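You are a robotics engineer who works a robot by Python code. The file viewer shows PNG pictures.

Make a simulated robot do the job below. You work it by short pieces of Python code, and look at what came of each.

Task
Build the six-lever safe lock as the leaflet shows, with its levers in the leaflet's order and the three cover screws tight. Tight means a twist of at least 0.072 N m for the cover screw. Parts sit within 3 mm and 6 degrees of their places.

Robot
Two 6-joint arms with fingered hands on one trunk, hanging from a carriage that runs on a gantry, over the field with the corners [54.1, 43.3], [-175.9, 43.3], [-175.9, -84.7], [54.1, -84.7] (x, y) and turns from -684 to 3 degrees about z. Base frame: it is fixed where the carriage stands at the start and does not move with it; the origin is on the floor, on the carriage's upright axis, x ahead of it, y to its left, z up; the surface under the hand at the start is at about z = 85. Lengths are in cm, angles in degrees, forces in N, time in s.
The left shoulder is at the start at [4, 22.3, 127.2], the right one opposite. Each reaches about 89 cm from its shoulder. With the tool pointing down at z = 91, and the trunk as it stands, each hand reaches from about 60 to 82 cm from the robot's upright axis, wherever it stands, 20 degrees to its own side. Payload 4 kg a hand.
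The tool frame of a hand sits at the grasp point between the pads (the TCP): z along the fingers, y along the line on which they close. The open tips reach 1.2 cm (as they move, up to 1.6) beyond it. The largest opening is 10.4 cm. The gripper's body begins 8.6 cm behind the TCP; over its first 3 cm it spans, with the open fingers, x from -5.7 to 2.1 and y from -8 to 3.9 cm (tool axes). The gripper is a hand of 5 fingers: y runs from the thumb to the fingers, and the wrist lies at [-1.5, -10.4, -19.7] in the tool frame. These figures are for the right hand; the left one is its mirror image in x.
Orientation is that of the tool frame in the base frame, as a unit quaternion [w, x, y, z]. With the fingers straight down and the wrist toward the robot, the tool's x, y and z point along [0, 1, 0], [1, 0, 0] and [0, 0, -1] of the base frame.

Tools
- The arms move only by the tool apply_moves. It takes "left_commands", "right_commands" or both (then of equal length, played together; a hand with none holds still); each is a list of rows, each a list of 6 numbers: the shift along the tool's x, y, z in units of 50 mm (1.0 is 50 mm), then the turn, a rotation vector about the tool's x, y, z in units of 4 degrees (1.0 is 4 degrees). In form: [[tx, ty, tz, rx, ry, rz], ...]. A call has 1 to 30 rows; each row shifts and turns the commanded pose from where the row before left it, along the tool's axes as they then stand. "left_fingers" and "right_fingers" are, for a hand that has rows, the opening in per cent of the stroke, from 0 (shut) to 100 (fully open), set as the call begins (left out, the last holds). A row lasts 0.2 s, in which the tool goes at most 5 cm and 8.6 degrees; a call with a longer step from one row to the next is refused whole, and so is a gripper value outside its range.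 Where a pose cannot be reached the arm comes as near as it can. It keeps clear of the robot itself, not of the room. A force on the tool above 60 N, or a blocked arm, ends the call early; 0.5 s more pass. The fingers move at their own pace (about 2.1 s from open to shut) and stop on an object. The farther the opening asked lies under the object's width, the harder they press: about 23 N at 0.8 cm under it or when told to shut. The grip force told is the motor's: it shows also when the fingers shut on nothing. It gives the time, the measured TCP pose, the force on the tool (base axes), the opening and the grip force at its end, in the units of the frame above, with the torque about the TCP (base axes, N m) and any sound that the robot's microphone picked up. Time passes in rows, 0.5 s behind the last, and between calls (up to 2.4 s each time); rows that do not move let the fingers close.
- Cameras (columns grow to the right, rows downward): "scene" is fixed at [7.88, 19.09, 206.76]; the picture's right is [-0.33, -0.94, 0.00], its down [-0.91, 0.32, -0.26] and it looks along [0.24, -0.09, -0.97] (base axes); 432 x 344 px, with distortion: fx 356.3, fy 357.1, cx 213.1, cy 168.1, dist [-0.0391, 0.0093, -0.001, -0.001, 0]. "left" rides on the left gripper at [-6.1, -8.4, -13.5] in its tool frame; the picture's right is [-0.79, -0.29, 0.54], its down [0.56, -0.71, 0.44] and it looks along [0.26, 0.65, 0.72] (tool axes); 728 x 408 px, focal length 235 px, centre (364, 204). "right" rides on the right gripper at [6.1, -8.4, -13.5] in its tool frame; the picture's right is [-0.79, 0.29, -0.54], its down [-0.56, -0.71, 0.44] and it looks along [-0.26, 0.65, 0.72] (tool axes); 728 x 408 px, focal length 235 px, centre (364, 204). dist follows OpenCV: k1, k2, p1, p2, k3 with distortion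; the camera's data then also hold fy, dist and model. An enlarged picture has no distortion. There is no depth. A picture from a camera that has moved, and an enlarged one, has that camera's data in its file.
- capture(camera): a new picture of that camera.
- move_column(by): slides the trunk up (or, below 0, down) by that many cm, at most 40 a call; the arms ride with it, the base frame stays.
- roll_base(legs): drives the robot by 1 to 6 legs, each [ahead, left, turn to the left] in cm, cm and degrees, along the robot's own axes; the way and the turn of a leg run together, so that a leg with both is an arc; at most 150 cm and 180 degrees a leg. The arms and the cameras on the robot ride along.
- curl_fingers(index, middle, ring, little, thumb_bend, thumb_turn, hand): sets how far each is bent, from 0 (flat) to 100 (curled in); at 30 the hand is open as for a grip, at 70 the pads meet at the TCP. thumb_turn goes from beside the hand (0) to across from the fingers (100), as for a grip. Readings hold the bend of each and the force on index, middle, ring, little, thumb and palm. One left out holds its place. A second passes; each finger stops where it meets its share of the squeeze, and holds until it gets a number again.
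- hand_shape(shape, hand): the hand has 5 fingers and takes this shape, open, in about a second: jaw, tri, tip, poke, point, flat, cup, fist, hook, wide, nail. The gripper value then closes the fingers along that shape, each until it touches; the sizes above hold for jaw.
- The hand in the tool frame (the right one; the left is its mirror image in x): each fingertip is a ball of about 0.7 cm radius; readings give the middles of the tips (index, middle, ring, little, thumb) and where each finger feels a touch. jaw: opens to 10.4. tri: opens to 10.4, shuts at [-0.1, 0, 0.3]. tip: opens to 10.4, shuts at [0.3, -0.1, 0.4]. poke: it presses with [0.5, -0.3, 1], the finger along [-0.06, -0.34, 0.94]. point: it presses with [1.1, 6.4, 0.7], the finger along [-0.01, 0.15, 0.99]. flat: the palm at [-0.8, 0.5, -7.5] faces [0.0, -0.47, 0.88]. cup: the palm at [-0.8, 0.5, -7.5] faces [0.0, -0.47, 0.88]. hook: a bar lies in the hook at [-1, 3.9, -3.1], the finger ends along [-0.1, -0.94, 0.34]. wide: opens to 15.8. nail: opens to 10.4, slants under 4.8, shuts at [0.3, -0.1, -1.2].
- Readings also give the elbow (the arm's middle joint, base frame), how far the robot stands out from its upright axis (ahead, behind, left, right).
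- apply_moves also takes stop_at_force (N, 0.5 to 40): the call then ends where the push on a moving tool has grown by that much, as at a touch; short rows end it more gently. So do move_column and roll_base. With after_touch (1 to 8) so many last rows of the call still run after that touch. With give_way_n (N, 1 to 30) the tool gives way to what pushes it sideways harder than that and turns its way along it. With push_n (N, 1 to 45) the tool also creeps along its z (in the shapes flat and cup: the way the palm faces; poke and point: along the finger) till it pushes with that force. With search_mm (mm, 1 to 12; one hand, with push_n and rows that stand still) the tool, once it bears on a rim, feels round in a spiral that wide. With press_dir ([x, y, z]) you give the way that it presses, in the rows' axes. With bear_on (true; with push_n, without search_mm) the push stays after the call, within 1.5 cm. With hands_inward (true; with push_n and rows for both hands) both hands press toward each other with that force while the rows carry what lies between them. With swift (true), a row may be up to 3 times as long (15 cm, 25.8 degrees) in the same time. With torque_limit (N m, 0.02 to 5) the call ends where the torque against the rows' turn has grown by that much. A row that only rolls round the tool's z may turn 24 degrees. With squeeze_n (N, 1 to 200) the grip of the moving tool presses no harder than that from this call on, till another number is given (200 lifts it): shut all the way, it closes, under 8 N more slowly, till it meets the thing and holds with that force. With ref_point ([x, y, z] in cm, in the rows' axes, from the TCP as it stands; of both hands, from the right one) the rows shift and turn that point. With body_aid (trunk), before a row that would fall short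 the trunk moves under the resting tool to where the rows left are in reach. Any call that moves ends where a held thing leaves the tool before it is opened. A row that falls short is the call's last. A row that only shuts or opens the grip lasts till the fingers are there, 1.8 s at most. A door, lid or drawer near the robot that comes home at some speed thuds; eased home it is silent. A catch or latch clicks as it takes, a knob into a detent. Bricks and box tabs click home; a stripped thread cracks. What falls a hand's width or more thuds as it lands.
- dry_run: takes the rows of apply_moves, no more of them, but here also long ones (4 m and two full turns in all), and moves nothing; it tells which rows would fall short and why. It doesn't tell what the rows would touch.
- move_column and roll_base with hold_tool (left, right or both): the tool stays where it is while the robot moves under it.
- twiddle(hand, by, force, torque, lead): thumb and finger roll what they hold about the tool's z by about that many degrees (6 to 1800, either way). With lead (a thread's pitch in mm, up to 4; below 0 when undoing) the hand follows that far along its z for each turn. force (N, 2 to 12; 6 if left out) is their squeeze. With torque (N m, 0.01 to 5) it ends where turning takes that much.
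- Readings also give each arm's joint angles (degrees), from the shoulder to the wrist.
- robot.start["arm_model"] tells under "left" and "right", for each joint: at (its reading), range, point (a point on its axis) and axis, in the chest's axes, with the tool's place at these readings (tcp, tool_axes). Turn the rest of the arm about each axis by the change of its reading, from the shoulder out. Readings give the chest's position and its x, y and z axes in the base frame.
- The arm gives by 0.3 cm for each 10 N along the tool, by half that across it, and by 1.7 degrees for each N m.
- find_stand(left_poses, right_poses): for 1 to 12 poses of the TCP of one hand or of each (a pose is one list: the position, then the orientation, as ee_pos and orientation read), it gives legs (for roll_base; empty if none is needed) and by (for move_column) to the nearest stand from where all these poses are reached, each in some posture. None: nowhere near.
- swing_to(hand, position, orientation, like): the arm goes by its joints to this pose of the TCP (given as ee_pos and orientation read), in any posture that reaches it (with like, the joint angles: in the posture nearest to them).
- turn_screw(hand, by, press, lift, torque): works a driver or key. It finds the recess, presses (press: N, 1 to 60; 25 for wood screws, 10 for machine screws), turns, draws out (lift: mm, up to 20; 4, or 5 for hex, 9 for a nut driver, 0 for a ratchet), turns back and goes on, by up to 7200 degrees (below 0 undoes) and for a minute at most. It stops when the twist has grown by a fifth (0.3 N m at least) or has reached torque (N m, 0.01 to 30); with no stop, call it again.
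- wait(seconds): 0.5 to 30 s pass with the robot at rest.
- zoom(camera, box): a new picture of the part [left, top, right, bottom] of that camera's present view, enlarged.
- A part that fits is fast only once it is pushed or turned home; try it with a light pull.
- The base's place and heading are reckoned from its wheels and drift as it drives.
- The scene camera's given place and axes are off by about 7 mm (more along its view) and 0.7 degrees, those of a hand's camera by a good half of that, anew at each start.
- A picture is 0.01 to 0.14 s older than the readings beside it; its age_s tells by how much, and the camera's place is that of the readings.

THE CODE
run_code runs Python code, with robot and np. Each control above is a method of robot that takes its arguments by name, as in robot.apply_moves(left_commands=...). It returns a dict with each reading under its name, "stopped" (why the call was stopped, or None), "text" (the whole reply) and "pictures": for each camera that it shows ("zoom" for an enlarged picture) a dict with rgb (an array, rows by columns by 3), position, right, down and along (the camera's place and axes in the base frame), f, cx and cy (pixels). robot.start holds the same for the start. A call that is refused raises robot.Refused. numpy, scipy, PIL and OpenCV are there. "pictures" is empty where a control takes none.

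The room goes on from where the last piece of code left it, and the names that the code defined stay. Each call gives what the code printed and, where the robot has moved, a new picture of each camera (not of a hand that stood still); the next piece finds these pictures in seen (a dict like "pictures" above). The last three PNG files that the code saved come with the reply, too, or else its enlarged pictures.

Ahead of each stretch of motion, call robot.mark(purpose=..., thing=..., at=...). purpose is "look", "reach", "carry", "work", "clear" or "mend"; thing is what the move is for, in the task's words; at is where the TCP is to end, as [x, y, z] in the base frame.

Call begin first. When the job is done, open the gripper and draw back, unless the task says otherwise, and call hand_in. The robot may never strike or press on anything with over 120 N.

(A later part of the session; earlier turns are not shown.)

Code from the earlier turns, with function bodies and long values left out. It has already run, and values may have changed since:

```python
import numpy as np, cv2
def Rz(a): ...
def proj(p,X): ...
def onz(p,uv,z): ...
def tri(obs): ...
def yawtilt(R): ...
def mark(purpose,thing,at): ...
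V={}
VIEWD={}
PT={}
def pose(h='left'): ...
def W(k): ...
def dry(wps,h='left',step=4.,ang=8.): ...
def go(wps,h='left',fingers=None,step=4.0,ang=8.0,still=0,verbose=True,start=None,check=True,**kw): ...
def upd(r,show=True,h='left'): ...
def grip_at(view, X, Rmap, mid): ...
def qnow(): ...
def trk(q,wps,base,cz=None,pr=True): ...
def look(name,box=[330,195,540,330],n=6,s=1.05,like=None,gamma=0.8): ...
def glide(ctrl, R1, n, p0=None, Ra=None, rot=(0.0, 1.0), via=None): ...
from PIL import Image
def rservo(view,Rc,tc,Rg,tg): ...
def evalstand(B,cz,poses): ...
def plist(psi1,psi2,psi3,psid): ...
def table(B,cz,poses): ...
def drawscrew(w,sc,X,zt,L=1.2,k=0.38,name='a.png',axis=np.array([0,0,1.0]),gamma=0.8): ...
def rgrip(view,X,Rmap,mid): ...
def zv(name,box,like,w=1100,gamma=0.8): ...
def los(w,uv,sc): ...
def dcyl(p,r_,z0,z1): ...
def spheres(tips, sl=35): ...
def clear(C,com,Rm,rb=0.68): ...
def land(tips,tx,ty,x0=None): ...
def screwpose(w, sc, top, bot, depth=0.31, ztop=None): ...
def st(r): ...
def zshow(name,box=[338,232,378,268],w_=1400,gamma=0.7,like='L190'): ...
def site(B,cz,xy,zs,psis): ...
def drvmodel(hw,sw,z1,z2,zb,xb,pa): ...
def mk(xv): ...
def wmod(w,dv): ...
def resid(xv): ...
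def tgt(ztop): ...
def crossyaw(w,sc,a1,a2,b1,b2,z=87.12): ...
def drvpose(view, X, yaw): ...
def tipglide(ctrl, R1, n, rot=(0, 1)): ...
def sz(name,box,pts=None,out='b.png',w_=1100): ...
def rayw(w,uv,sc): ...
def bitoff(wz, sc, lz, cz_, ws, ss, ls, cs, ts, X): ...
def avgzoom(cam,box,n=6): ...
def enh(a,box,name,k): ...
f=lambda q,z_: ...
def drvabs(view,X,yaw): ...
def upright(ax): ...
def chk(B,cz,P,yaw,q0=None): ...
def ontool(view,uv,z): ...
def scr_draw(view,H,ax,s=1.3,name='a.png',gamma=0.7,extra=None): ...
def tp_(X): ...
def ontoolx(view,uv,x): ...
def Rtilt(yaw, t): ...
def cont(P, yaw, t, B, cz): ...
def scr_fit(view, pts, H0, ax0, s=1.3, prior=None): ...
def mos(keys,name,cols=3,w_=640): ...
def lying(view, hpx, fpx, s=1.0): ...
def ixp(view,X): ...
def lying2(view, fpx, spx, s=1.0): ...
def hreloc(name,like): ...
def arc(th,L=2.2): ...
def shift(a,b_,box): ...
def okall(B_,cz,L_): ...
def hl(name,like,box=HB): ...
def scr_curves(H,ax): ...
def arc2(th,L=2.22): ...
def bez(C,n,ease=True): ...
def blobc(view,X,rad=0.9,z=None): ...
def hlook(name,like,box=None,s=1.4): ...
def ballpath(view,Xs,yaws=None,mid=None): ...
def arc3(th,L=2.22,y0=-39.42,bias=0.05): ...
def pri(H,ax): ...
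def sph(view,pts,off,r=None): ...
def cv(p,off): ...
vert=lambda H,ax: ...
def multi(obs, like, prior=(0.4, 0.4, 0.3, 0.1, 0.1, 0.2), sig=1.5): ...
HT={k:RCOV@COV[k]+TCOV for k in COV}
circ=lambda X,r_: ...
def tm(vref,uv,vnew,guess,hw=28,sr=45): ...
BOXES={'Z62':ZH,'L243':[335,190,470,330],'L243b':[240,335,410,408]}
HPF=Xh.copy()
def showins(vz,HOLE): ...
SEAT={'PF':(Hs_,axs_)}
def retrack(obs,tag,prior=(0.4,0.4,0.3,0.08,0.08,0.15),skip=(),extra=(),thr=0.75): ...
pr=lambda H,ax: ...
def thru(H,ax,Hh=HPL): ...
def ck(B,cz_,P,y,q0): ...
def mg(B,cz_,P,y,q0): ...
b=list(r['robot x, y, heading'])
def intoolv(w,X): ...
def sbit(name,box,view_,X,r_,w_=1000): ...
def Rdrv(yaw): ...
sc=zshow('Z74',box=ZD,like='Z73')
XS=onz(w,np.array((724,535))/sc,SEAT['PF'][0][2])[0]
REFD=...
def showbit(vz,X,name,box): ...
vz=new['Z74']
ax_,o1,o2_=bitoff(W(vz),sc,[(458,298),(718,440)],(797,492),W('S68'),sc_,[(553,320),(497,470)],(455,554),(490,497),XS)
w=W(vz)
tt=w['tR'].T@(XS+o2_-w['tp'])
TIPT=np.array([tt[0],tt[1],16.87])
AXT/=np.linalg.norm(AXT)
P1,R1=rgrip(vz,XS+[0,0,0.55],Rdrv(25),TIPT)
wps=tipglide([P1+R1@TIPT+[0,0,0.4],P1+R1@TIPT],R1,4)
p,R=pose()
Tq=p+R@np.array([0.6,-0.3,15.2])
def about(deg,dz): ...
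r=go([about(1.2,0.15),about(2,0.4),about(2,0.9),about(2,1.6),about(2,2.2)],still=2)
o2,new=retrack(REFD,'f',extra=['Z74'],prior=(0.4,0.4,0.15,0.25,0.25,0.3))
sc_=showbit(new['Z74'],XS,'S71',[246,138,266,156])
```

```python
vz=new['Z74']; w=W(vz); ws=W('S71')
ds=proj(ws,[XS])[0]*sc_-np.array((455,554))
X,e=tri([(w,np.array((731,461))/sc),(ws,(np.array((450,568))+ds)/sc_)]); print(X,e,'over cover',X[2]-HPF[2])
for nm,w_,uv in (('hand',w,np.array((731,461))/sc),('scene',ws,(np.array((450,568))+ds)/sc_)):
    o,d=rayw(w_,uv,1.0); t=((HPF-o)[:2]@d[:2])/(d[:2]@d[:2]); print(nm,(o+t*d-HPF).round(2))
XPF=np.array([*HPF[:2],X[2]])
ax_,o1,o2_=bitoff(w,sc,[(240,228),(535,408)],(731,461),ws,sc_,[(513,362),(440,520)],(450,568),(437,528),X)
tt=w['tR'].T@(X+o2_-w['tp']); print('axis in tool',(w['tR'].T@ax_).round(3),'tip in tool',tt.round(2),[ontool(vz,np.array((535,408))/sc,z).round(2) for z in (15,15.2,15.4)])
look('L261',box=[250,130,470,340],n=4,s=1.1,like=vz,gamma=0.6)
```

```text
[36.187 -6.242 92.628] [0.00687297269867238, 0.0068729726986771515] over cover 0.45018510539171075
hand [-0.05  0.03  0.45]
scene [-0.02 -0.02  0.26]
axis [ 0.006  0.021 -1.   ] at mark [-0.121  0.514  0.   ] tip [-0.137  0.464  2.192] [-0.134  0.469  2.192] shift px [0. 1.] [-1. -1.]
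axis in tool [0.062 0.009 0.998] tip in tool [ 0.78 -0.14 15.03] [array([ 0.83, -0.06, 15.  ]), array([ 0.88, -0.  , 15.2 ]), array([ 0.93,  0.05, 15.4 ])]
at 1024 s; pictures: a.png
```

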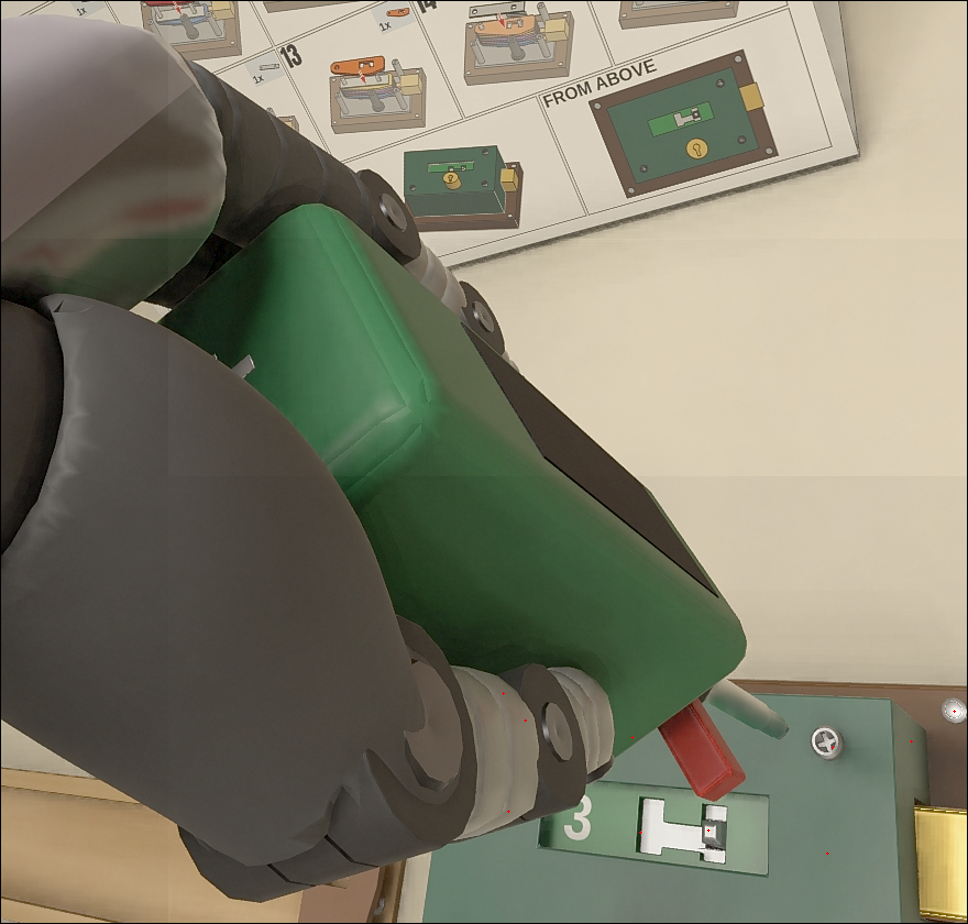

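```python
TIPT=np.array([0.79,-0.12,15.03]); AXT=np.array([0.06,0.009,1.0]); AXT/=np.linalg.norm(AXT)
XN=onz(W('L253'),np.array((633,769))/1.5,SEAT['PN'][0][2])[0]; print(XN,SEAT['PN'][0])
P1,R1=rgrip(vz,XN+[0,0,1.2],Rdrv(25),TIPT); p,R=pose(); T1=P1+R1@TIPT; T0=p+R@TIPT; print(T0,T1)
wps=tipglide([T0+[-2,0,0.4],T1+[0,0,1.0],T1],R1,7)
trk(qnow(),wps,b)
mark('carry','electric screwdriver',P1)
r=go(wps,still=1); st(r)
BOXES['L262']=[335,215,500,345]
look('L262',box=BOXES['L262'],n=4,s=1.5,like=vz,gamma=0.6); Image.open('a.png').save('c.png')
w=W('L262'); print({k:(proj(w,[HT[k]])[0]*1.5).round(0).tolist() for k in ('kFR','kNR','kNL','bNR','bFR','wiFR','wiNR')},{k:(proj(w,[PT[k]])[0]*1.5).round(0).tolist() for k in ('wFR','wNR')})
ZD=[403,273,459,313]
zv('Z78',ZD,vz); sc_=showbit('Z78',XN,'S72',[253,158,273,176])
```

```text
[29.458 -6.435 93.121] [29.428 -6.417 93.121]
[36.036 -5.794 94.762] [29.433 -6.515 94.268]
q [-40.  -0. 119. -37. -79.  99.] margin 23 J2min -0 err 0.00 ymax 19 maxstep 4
t=1025.9 stop=None pos=[29.45, -6.49, 109.45] ypr=[25.5  0.5 -3.5] F=[0.1, 0.2, -3.0] open=3.2 grip=22.8
  | left_touch: [[-0.91, 2.09, 0.4], [0.9, 1.74, 0.43], [2.01, 1.08, -3.84], -, [-0.19, -2.33, 0.28]]
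  | stops so far: 1
[[-0.73, 2.53, 0.39], [0.99, 2.24, 0.32]] [-0.19, -2.82, 0.23] [12.0, 9.2, 0.4, 0.0, 21.2, 0.0] [[-0.91, 2.09, 0.4], [0.9, 1.74, 0.43], [2.01, 1.08, -3.84], None, [-0.19, -2.33, 0.28]] [56.0, 59.0, 100.0, 100.0, 57.0, 99.0]
{'kFR': [638.0, 125.0], 'kNR': [669.0, 577.0], 'kNL': [56.0, 549.0], 'bNR': [718.0, 605.0], 'bFR': [683.0, 194.0], 'wiFR': [493.0, 251.0], 'wiNR': [494.0, 340.0]} {'wFR': [718.0, 167.0], 'wNR': [764.0, 642.0]}
tip-head [-0.19  0.01  1.29] axis [ 0.001  0.001 -1.   ]
at 1026 s; pictures: scene, left, c.png, a.png, b.png
```

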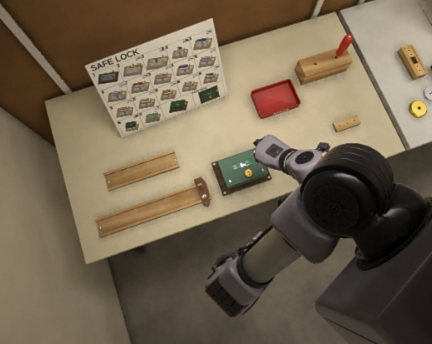

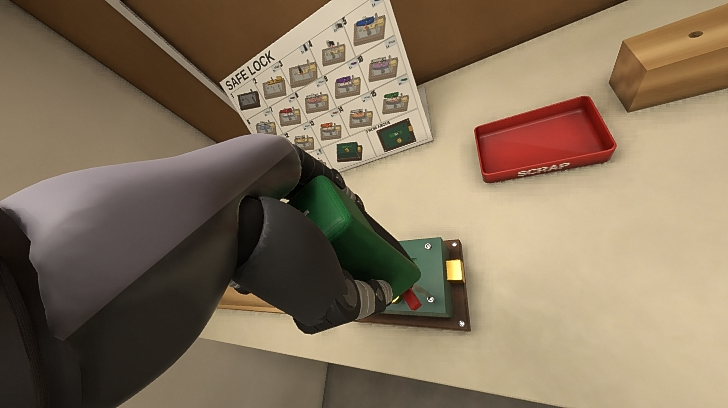

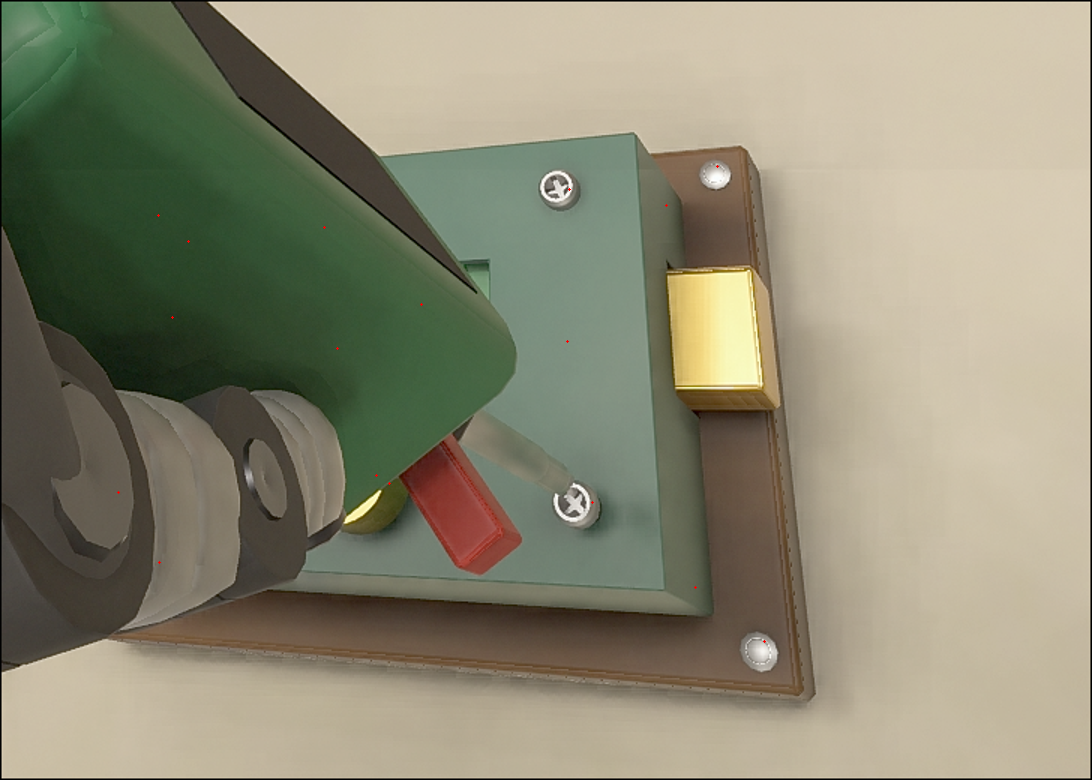

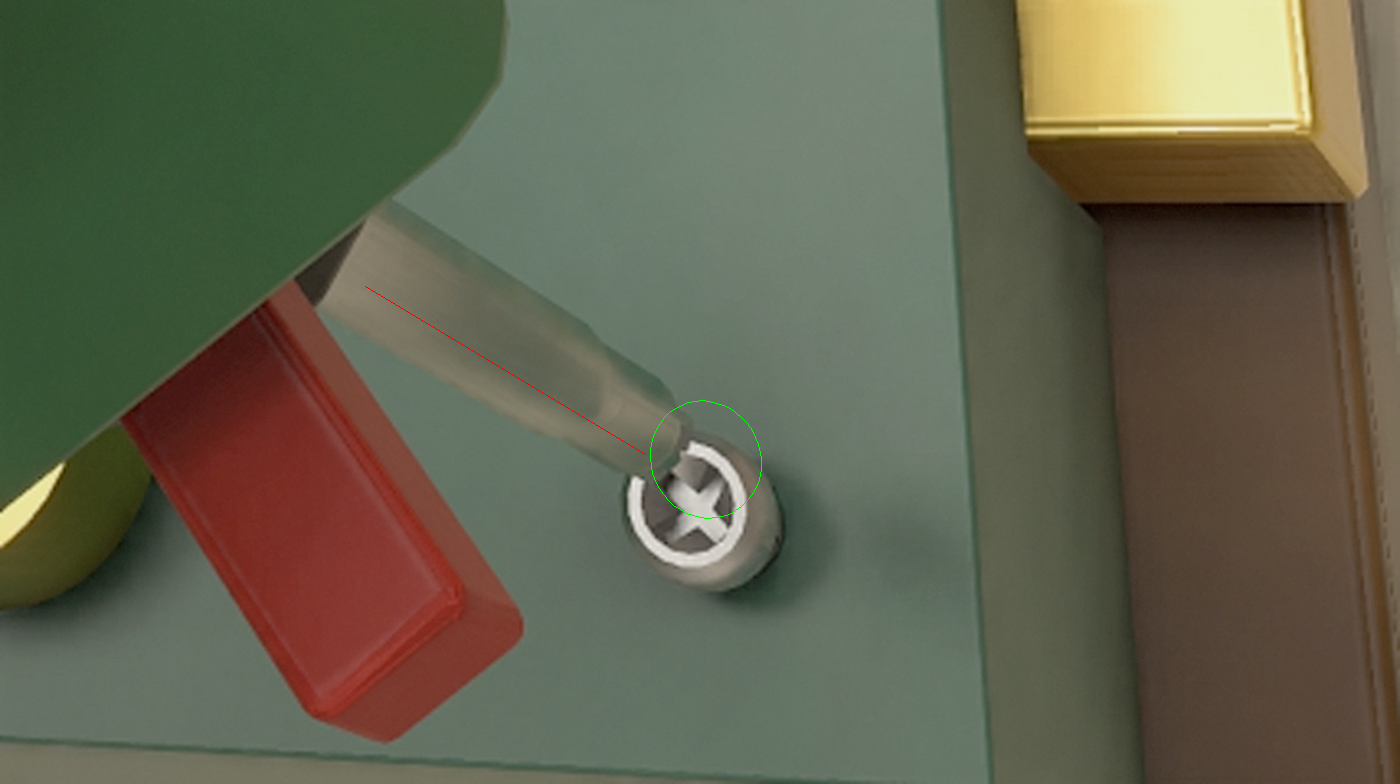

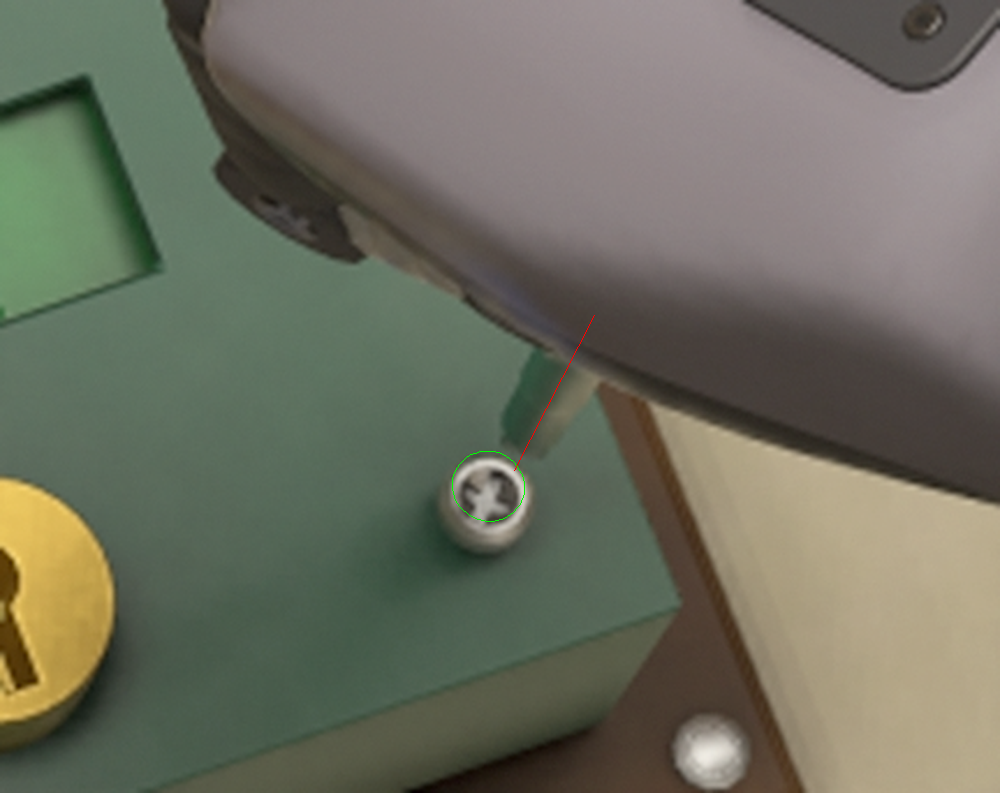

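```python
obs=[('L262',HT['kFR'],np.array((635,133))/1.5),('L262',HT['kNR'],np.array((664,589))/1.5),('L262',HT['bNR'],np.array((712,615))/1.5),('L262',PT['wFR'],np.array((715,175))/1.5),('L262',PT['wNR'],np.array((759,651))/1.5),('Z78',XN,np.array((688,504))/sc)]
print(VIEWD['L262'],VIEWD['Z78'])
multi(obs,'L262',prior=(0.4,0.4,0.3,0.1,0.1,0.2),sig=1.5)
w=W('Z78'); print('tip-head',(w['tp']+w['tR']@TIPT-XN).round(3),'axis',(w['tR']@AXT).round(3))
print(proj(w,[w['tp']+w['tR']@TIPT])*sc, proj(w,[XN])*sc)
bitoff(W('Z78'),sc,[(352,255),(660,437)],(688,504),W('S72'),sc_,[(567,365),(527,437)],(488,492),(523,445),XN)
showbit('Z78',XN,None,None)
```

```text
[ 0.018  0.041  0.058 -0.015 -0.042 -0.371] [ 0.018  0.041  0.058 -0.015 -0.042 -0.371]
multi [ 0.238 -0.063  0.036 -0.025 -0.026 -0.276] res [-0.8  0.7 -0.  -0.1  0.8  0.2 -0.5  0.1  0.3  1.   0.1 -1.8]
tip-head [ 0.03  -0.1    1.272] axis [ 0.     0.001 -1.   ]
[[645.076 454.88 ]] [[688.666 495.768]]
axis [ 0.004 -0.009 -1.   ] at mark [ 0.145 -0.276  0.   ] tip [ 0.14  -0.271  0.901] [ 0.142 -0.268  0.901] shift px [ 1. -8.] [ 0. -6.]
tip-head [ 0.03 -0.1   1.27] axis [ 0.     0.001 -1.   ]
at 1026 s; pictures: a.png
```

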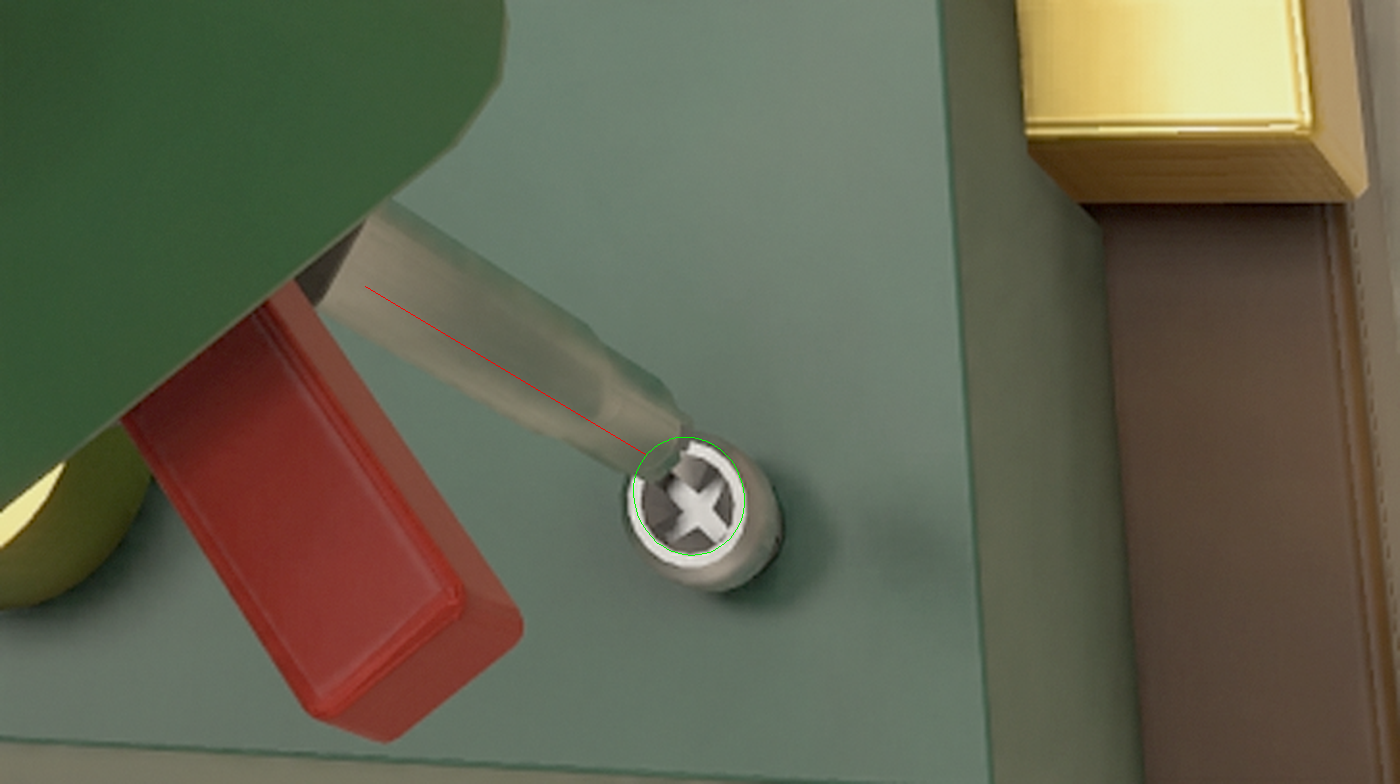

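```python
s_=sbit('S73',[253,158,273,176],'Z78',XN,0.34); print(s_)
```

```text
2.314814814814815
at 1026 s; pictures: b.png
```

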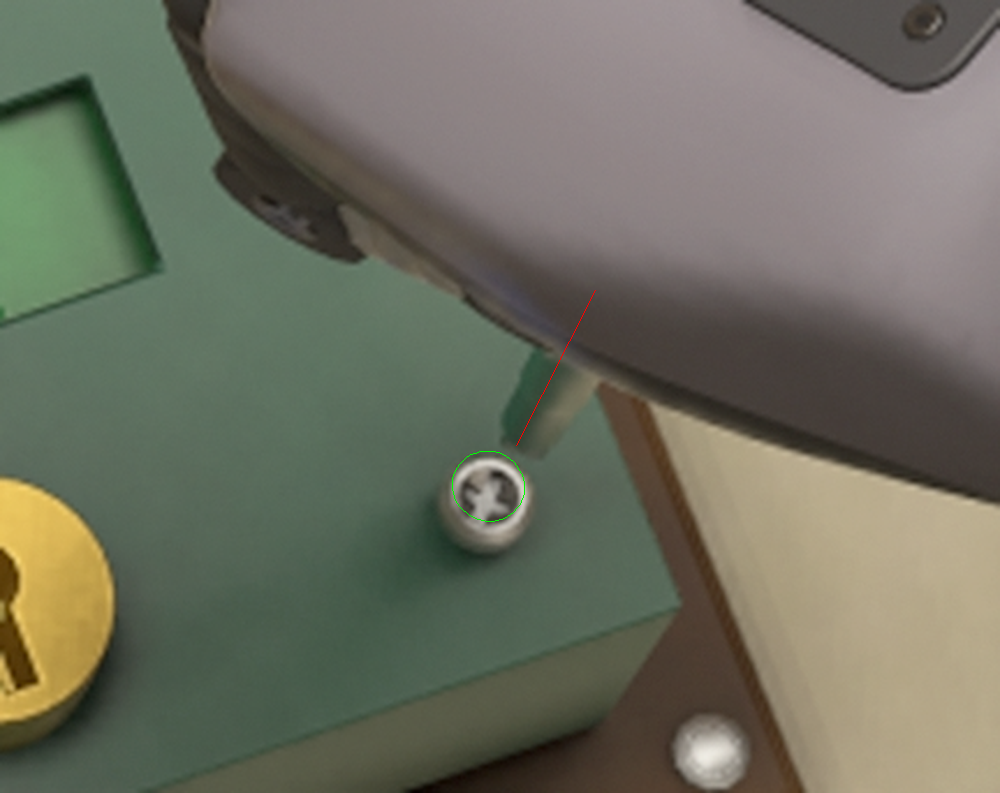

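```python
w=W('Z78')
TIPT=w['tR'].T@(XN+np.array([0.14,-0.26,1.25])-w['tp']); print(TIPT)
P,R=grip_at('Z78',XN+[0,0,0.5],w['tR'],TIPT)
print(P-pose()[0])
mark('carry','electric driver onto the near cover screw',P)
r=go(glide([P+[0,0,0.4],P],R,4),still=1)
BOXES['Z78']=ZD
print(BOXES.keys())
sc=zv('Z79',ZD,'Z78',w=1400); print(sc)
sc_=showbit('Z79',XN,'S74',[253,158,273,176])
```

```text
[ 0.6   -0.089 15.063]
[-0.142  0.26  -0.75 ]
t=1027.1 stop=None pos=[29.3, -6.18, 108.69] ypr=[25.5  0.7 -3.4] F=[0.1, -0.1, -3.5] open=3.2 grip=23.3
  | left_touch: [[-0.85, 2.03, 0.41], [0.88, 1.87, 0.4], [2.1, 1.21, -3.89], -, [-0.14, -2.3, 0.2]]
  | stops so far: 1
dict_keys(['Z62', 'L243', 'L243b', 'L244', 'Z63', 'L246', 'Z67', 'L247', 'L248', 'Z72', 'L248b', 'L249', 'L250', 'L253', 'Z74', 'Z77', 'L262', 'Z78'])
1.9230769230769231
tip-head [-0.06 -0.13  0.6 ] axis [-0.001  0.002 -1.   ]
at 1027 s; pictures: scene, left, a.png, b.png
```

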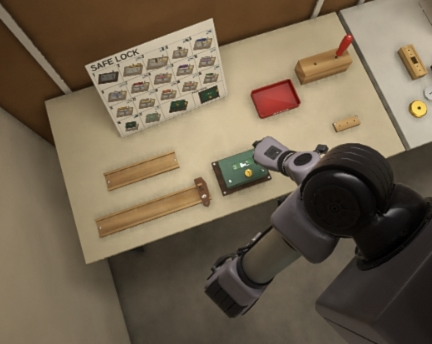

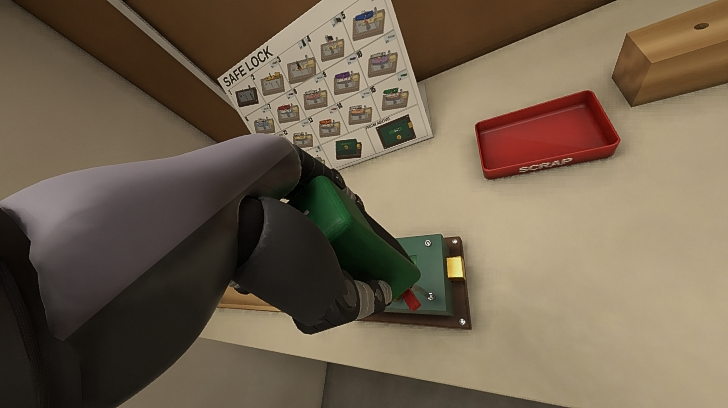

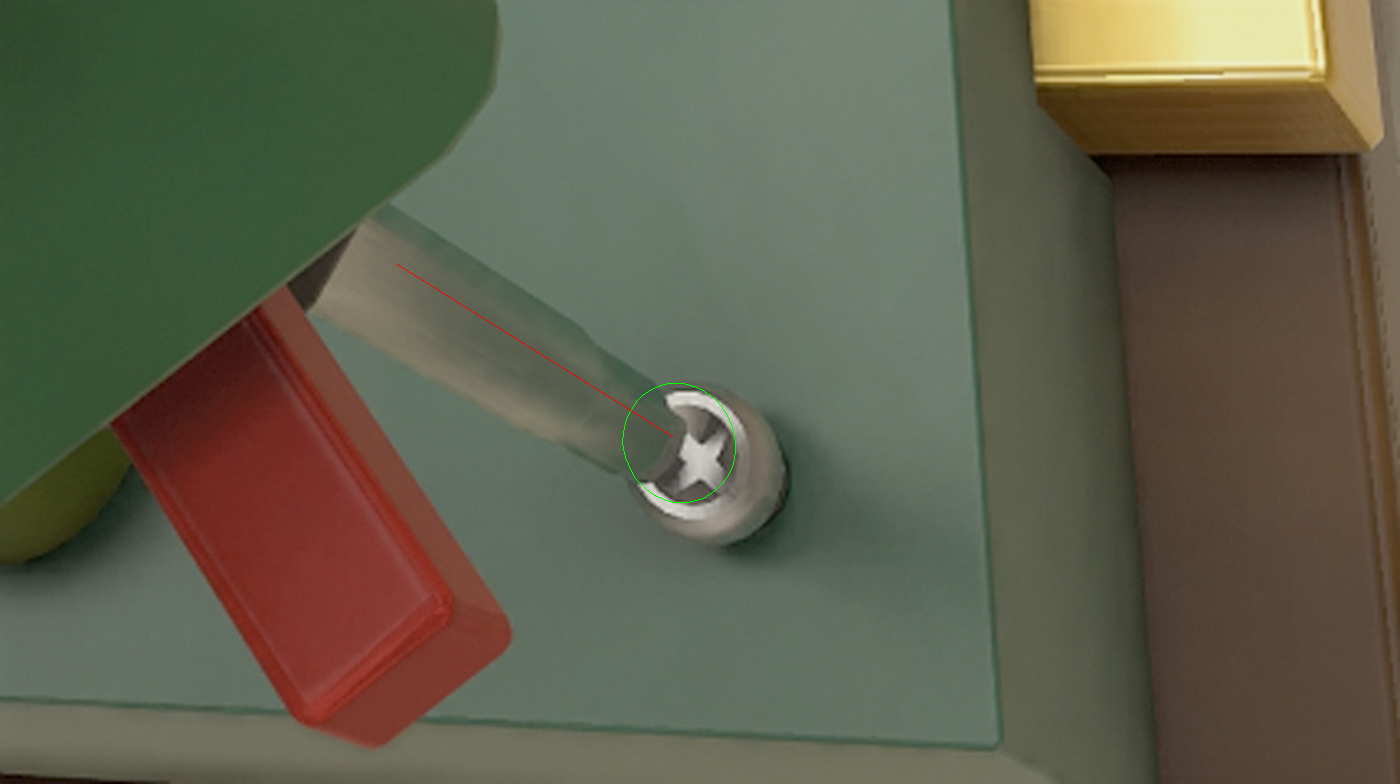

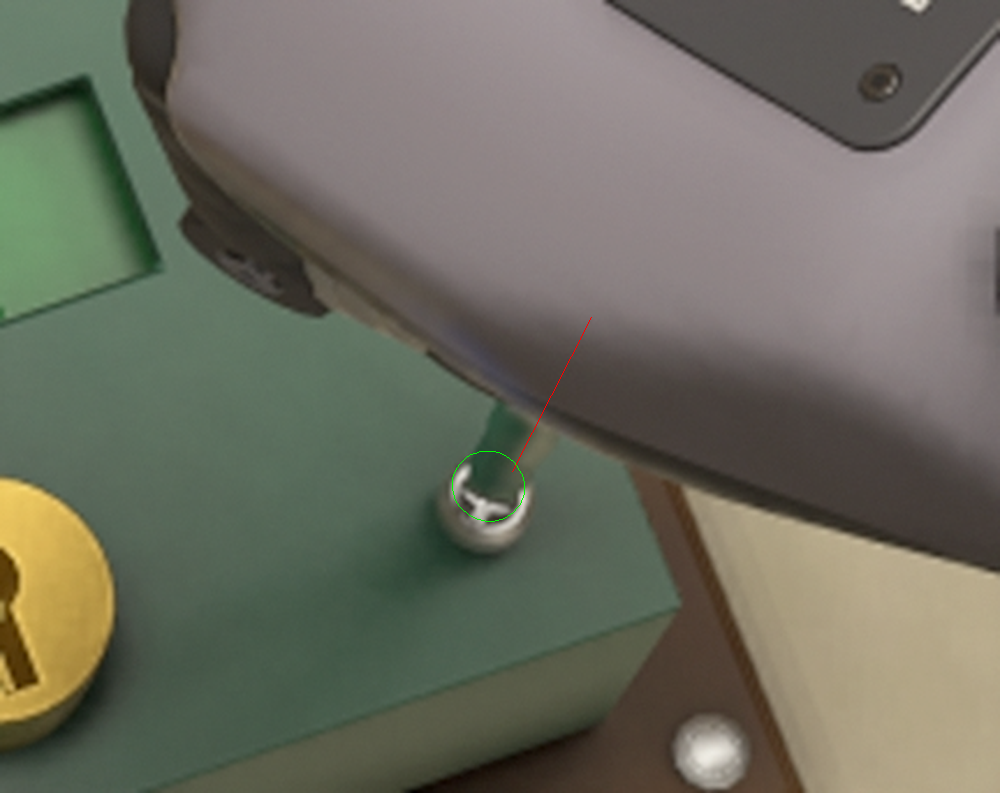

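```python
p,R=pose(); print(R@AXT)
mark('work','near cover screw, driven tight',p+[0,0,-1.3])
r=robot.apply_moves(left_commands=[[0,0,0,0,0,0]]*22,push_n=12,press_dir=[float(x) for x in AXT])
upd(r); print(r['text'])
sc=zv('Z80',ZD,'Z78',w=1400); sc_=showbit('Z80',XN,'S75',[253,158,273,176])
```

```text
[-0.002  0.002 -1.   ]
t=1031.7 stop=None pos=[29.56, -6.3, 107.85] ypr=[25.7  0.4 -3.7] F=[-0.33, -0.08, 7.07] open=3.27 grip=22.8
  | left_touch: [[-0.85, 2.1, 0.41], [0.91, 1.81, 0.32], -, -, [-0.1, -2.3, 0.29]]
  | stops so far: 1
clock: 1031.7
left_ee_pos: [29.56, -6.3, 107.85]
left_orientation: [0.026, 0.532, 0.846, -0.02]
left_ft_force: [0.2, 0.1, 7.9]
left_mean force: [-0.33, -0.08, 7.07]
left_wrist_torque: [-0.04, 0.11, 0.02]
left_opening: 3.27
left_grip_force: 22.8
left_shape: tri
left_bend: [56.0, 59.0, 100.0, 100.0, 57.0, 99.0]
left_finger forces: [12.0, 11.0, 0.2, 0.0, 23.3, 0.1]
left_fingertips: [[-0.73, 2.53, 0.39], [0.99, 2.24, 0.32], [2.7, -0.39, -6.54], [4.32, -0.69, -7.05], [-0.19, -2.82, 0.23]]
left_touch: [[-0.85, 2.1, 0.41], [0.91, 1.81, 0.32], -, -, [-0.1, -2.3, 0.29]]
left_joint angles: [-38.5, -1.2, 0.0, 115.7, -38.6, -76.7, 99.9]
left_elbow: [1.53, 16.73, 133.39]
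right_ee_pos: [-23.6, -59.7, 128.89]
right_orientation: [0.063, 0.978, -0.042, -0.195]
right_ft_force: [-0.5, 0.1, -1.0]
right_mean force: [0.0, -0.11, 0.01]
right_wrist_torque: [0.03, 0.0, -0.01]
right_opening: 10.37
right_grip_force: 0.0
right_shape: jaw
right_bend: [30.0, 30.0, 30.0, 30.0, 30.0, 98.0]
right_finger forces: [0.0, 0.0, 0.0, 0.0, 0.0, 0.0]
right_fingertips: [[1.01, 5.8, 0.31], [-1.08, 5.94, 0.36], [-3.07, 5.89, 0.0], [-5.48, 5.53, -1.79], [-0.02, -5.99, 0.21]]
right_joint angles: [4.9, 17.1, 0.0, 131.9, 157.4, 104.5, -166.6]
right_elbow: [-36.79, -28.74, 129.76]
left joints allow a turn about the tool's z of: [240.0, -50.0]
trunk travel left (down, up): [-79.6, 0.4]
robot x, y, heading: [-11.66, -6.58, -64.8]
stands out: [50.4, 21.3, 43.1, 40.8]
chest position: [-11.49, -5.84, 162.43]
chest axes: [[0.4259, -0.9047, 0.0001], [0.9047, 0.4259, 0.0003], [-0.0003, 0.0, 1.0]]
stops so far: 1
tip-head [ 0.31 -0.39 -0.39] axis [ 0.003 -0.004 -1.   ]
at 1033 s; pictures: scene, left, a.png, b.png
```

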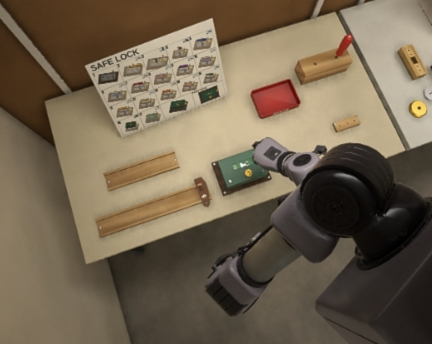

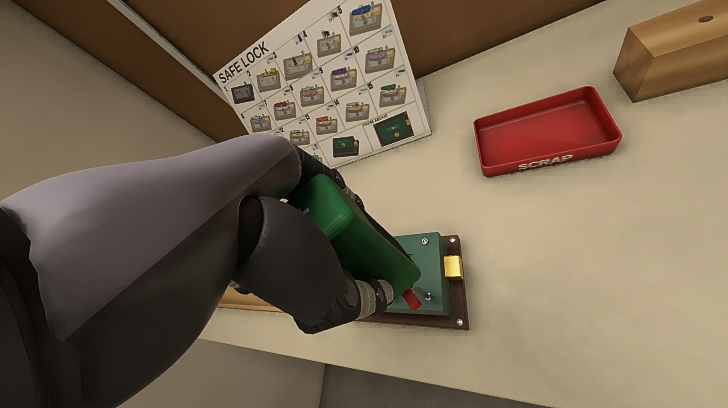

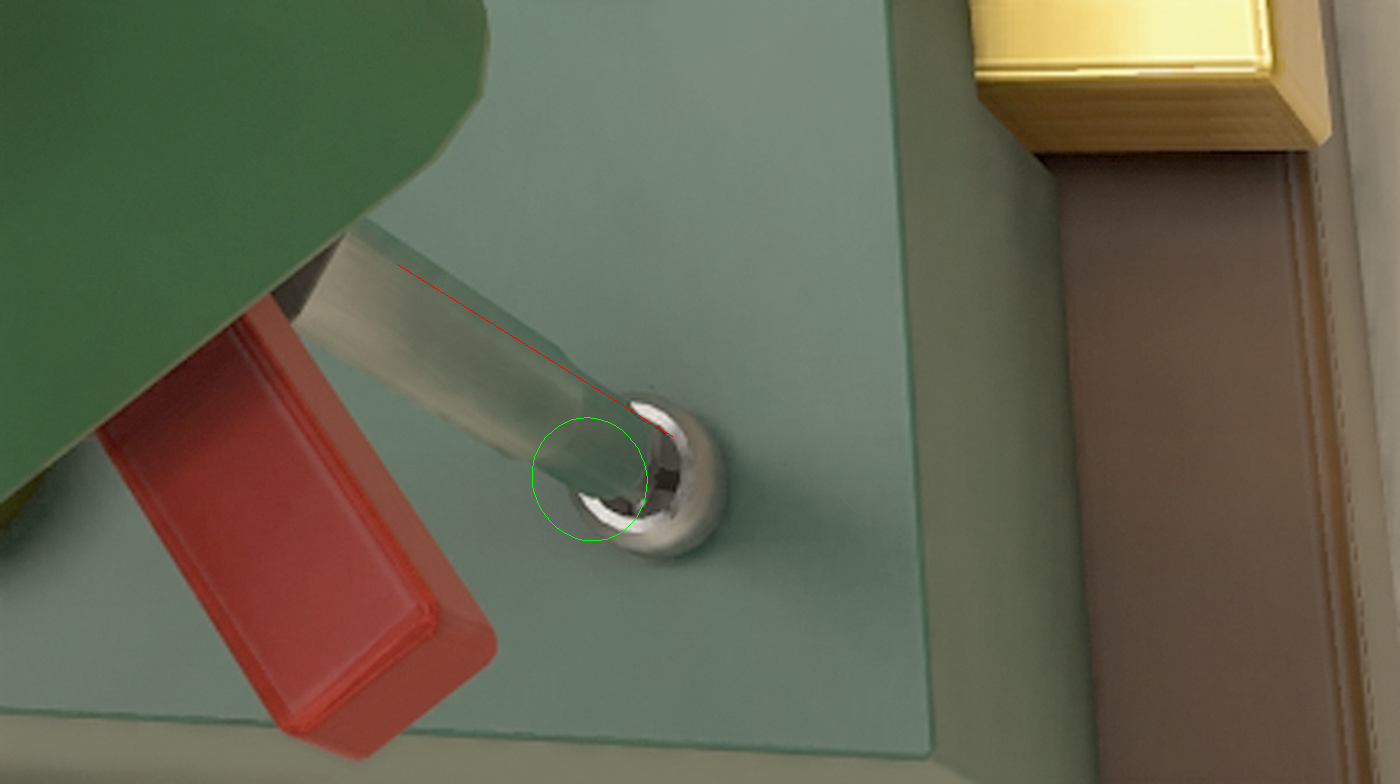

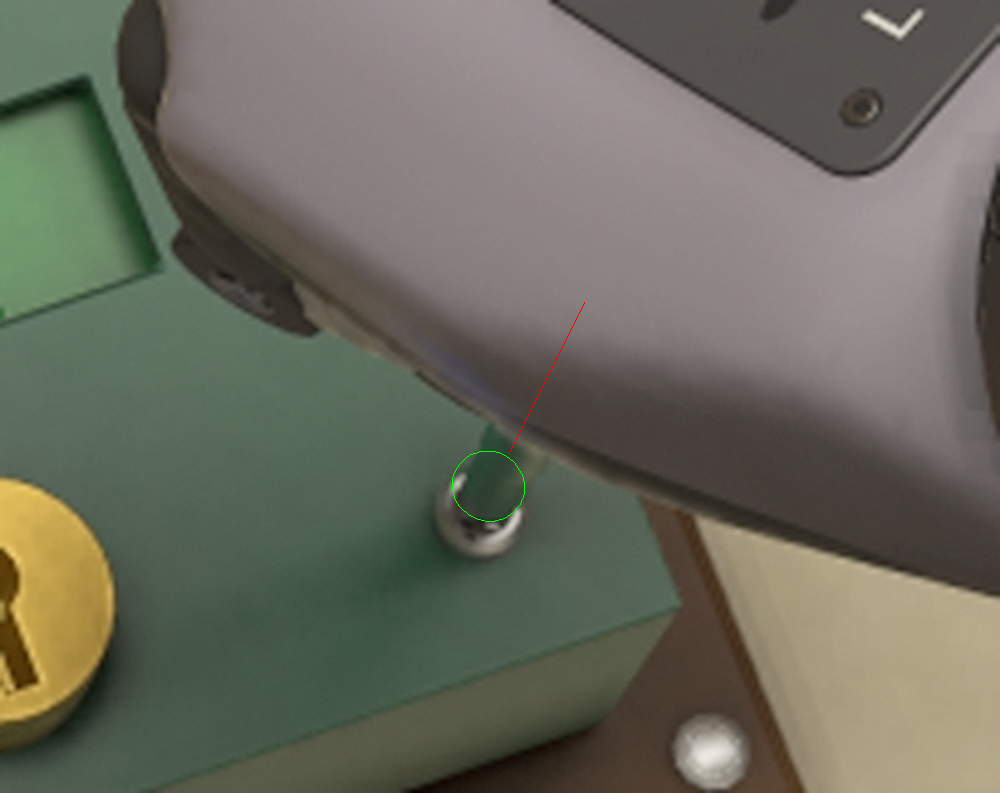

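```python
r=robot.apply_moves(left_commands=[[0,0,0,0,0,0]]*20,push_n=13,press_dir=[float(x) for x in AXT])
upd(r); print('\n'.join(l for l in r['text'].split('\n') if not l.startswith('right')))
sc=zv('Z81',ZD,'Z78',w=1400); sc_=showbit('Z81',XN,'S76',[253,158,273,176])
```

```text
t=1038.1 stop=None pos=[29.51, -6.19, 107.5] ypr=[25.7  0.4 -3.9] F=[-0.14, 0.21, 9.38] open=3.34 grip=23.1
  | left_touch: [[-0.91, 2.18, 0.35], [0.89, 1.78, 0.28], -, -, [-0.12, -2.29, 0.27]]
  | stops so far: 1
clock: 1038.1
left_ee_pos: [29.51, -6.19, 107.5]
left_orientation: [0.027, 0.532, 0.846, -0.021]
left_ft_force: [0.2, -0.3, 9.8]
left_mean force: [-0.14, 0.21, 9.38]
left_wrist_torque: [-0.06, 0.05, 0.4]
left_opening: 3.34
left_grip_force: 23.1
left_shape: tri
left_bend: [56.0, 59.0, 100.0, 100.0, 57.0, 99.0]
left_finger forces: [15.2, 10.2, 0.1, 0.0, 25.5, 0.0]
left_fingertips: [[-0.73, 2.53, 0.39], [0.99, 2.24, 0.32], [2.7, -0.39, -6.54], [4.32, -0.69, -7.05], [-0.29, -2.86, 0.37]]
left_touch: [[-0.91, 2.18, 0.35], [0.89, 1.78, 0.28], -, -, [-0.12, -2.29, 0.27]]
left_joint angles: [-38.6, -1.1, 0.0, 115.2, -38.6, -76.2, 100.4]
left_elbow: [1.46, 17.06, 133.4]
left joints allow a turn about the tool's z of: [240.0, -50.0]
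trunk travel left (down, up): [-79.6, 0.4]
robot x, y, heading: [-11.66, -6.58, -64.8]
stands out: [50.4, 21.4, 43.1, 40.8]
chest position: [-11.48, -5.84, 162.42]
chest axes: [[0.4259, -0.9048, 0.0002], [0.9048, 0.4259, 0.0004], [-0.0004, 0.0, 1.0]]
stops so far: 1
tip-head [ 0.22 -0.17 -0.68] axis [ 0.003 -0.006 -1.   ]
at 1039 s; pictures: scene, a.png, b.png
```

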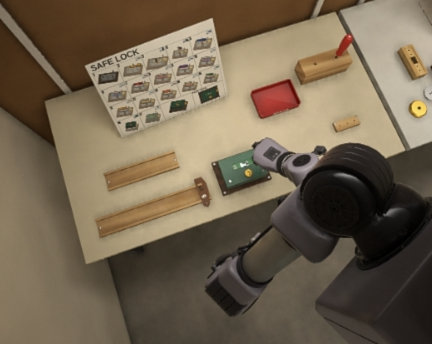

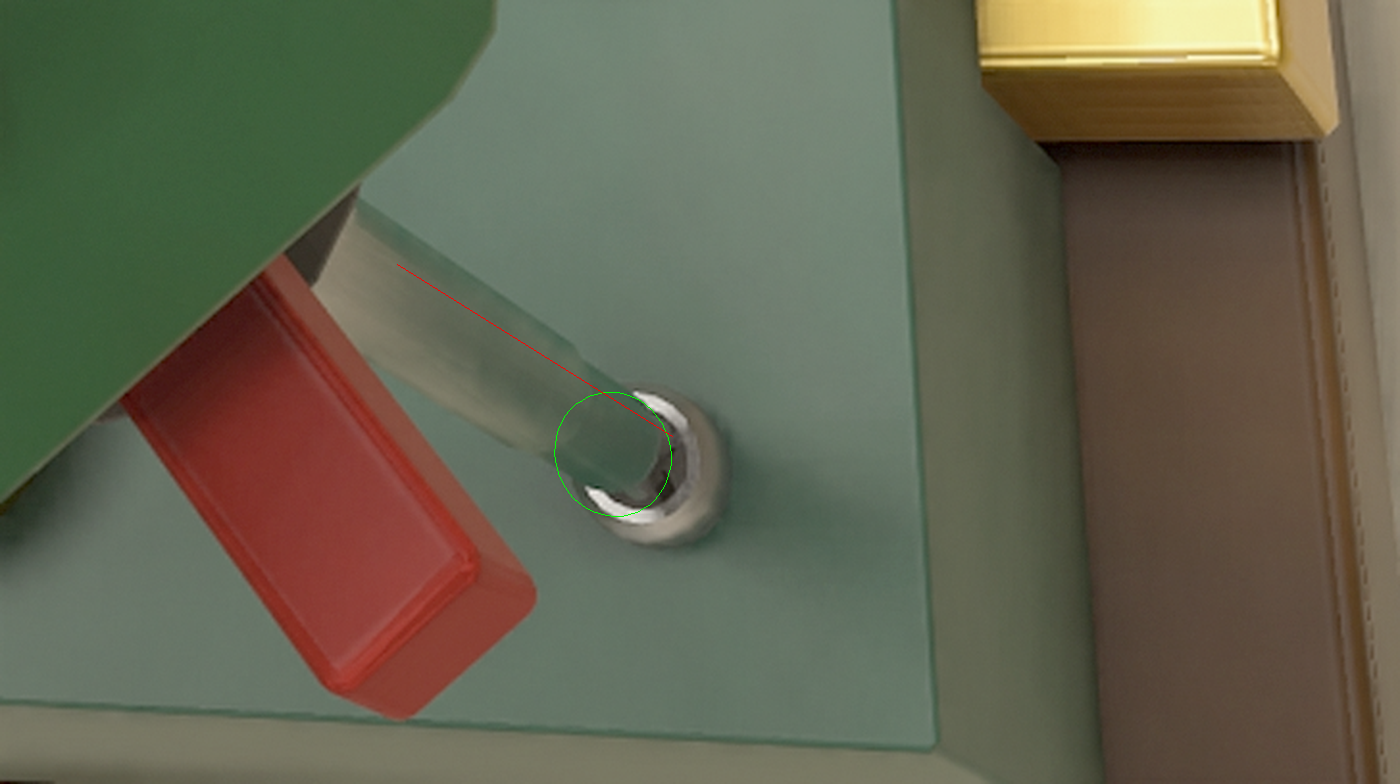

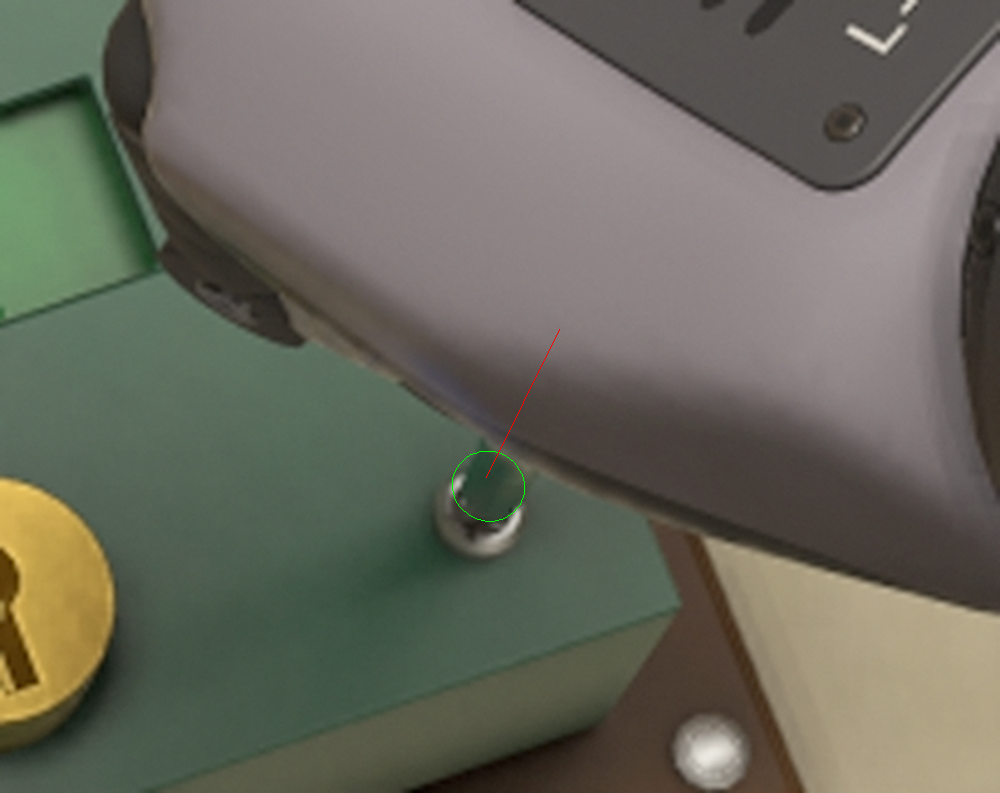

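```python
XL=SEAT['PL'][0].copy()
p,R=pose(); tip0=p+R@TIPT
P1,R1=grip_at('Z78',XL+[0,0,1.2],Rdrv(45),TIPT)
tip1=P1+R1@TIPT
Ra=Rz(2.0)@R
w0=[(tip0+[0,0,0.35]-Rz(1.2)@R@TIPT,Rz(1.2)@R,5.0),(tip0+[0,0,1.0]-Ra@TIPT,Ra,5.0)]
t0=tip0+[0,0,1.0]
out=glide([t0+[0,0,3.2],tip1+[0,-1,2.8],tip1],R1,12,p0=t0,Ra=Ra,rot=(0.1,0.9))
print(np.round([o[0] for o in out],2))
wps=w0+[(P-Rr@TIPT,Rr,s_) for P,Rr,s_ in out]
d=dry(wps); print(d['text'])
```

```text
[[29.43 -6.55 93.62]
 [29.43 -6.31 94.15]
 [29.42 -5.67 94.76]
 [29.4  -4.54 95.34]
 [29.37 -2.96 95.8 ]
 [29.33 -1.08 96.06]
 [29.3   0.83 96.08]
 [29.27  2.53 95.88]
 [29.25  3.81 95.5 ]
 [29.23  4.63 95.04]
 [29.23  5.04 94.61]
 [29.23  5.18 94.32]]
every row is in reach
left fingertips at the last pose, as now bent (base frame): [[31.4, 6.7, 108.7], [29.9, 7.7, 108.7], [26.6, 7.4, 115.6], [25.3, 8.4, 115.9], [27.2, 3.4, 108.9]]
at 1041 s; pictures: scene
```

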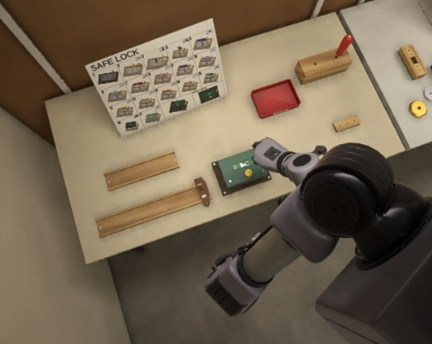

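```python
mark('carry','electric driver to the left cover screw',P1)
r=go(wps,still=1); print(r['left_wrist_torque']); st(r)
look('L263',box=[370,195,540,345],n=4,s=1.5,like='Z78')
sc=zv('Z82',ZD,'Z78',w=1400)
w=W('Z82'); ws=W('S76')
print(proj(w,[XL])*sc)
im=Image.open('a.png'); im.save('c.png')
ps=proj(V['S76'] if False else ws,[XL]); print(ps)
_=showbit('Z82',XL,None,None)
```

```text
t=1044.8 stop=None pos=[29.13, 5.5, 109.08] ypr=[45.1  0.6 -3.3] F=[0.1, -0.6, -3.3] open=3.26 grip=23.3
  | left_touch: [[-0.91, 2.13, 0.41], [0.91, 1.77, 0.28], -, -, [-0.1, -2.27, 0.31]]
  | stops so far: 1
[-0.01, 0.03, -0.01]
[[-0.73, 2.53, 0.39], [0.99, 2.24, 0.32]] [-0.29, -2.86, 0.37] [12.5, 8.9, 0.1, 0.0, 21.2, 0.0] [[-0.91, 2.13, 0.41], [0.91, 1.77, 0.28], None, None, [-0.1, -2.27, 0.31]] [56.0, 59.0, 100.0, 100.0, 57.0, 98.0]
[[725.268 447.394]]
[[-286.802  380.937]]
tip-head [-0.1   0.08  0.78] axis [-0.001  0.002 -1.   ]
at 1045 s; pictures: scene, left, c.png, a.png
```

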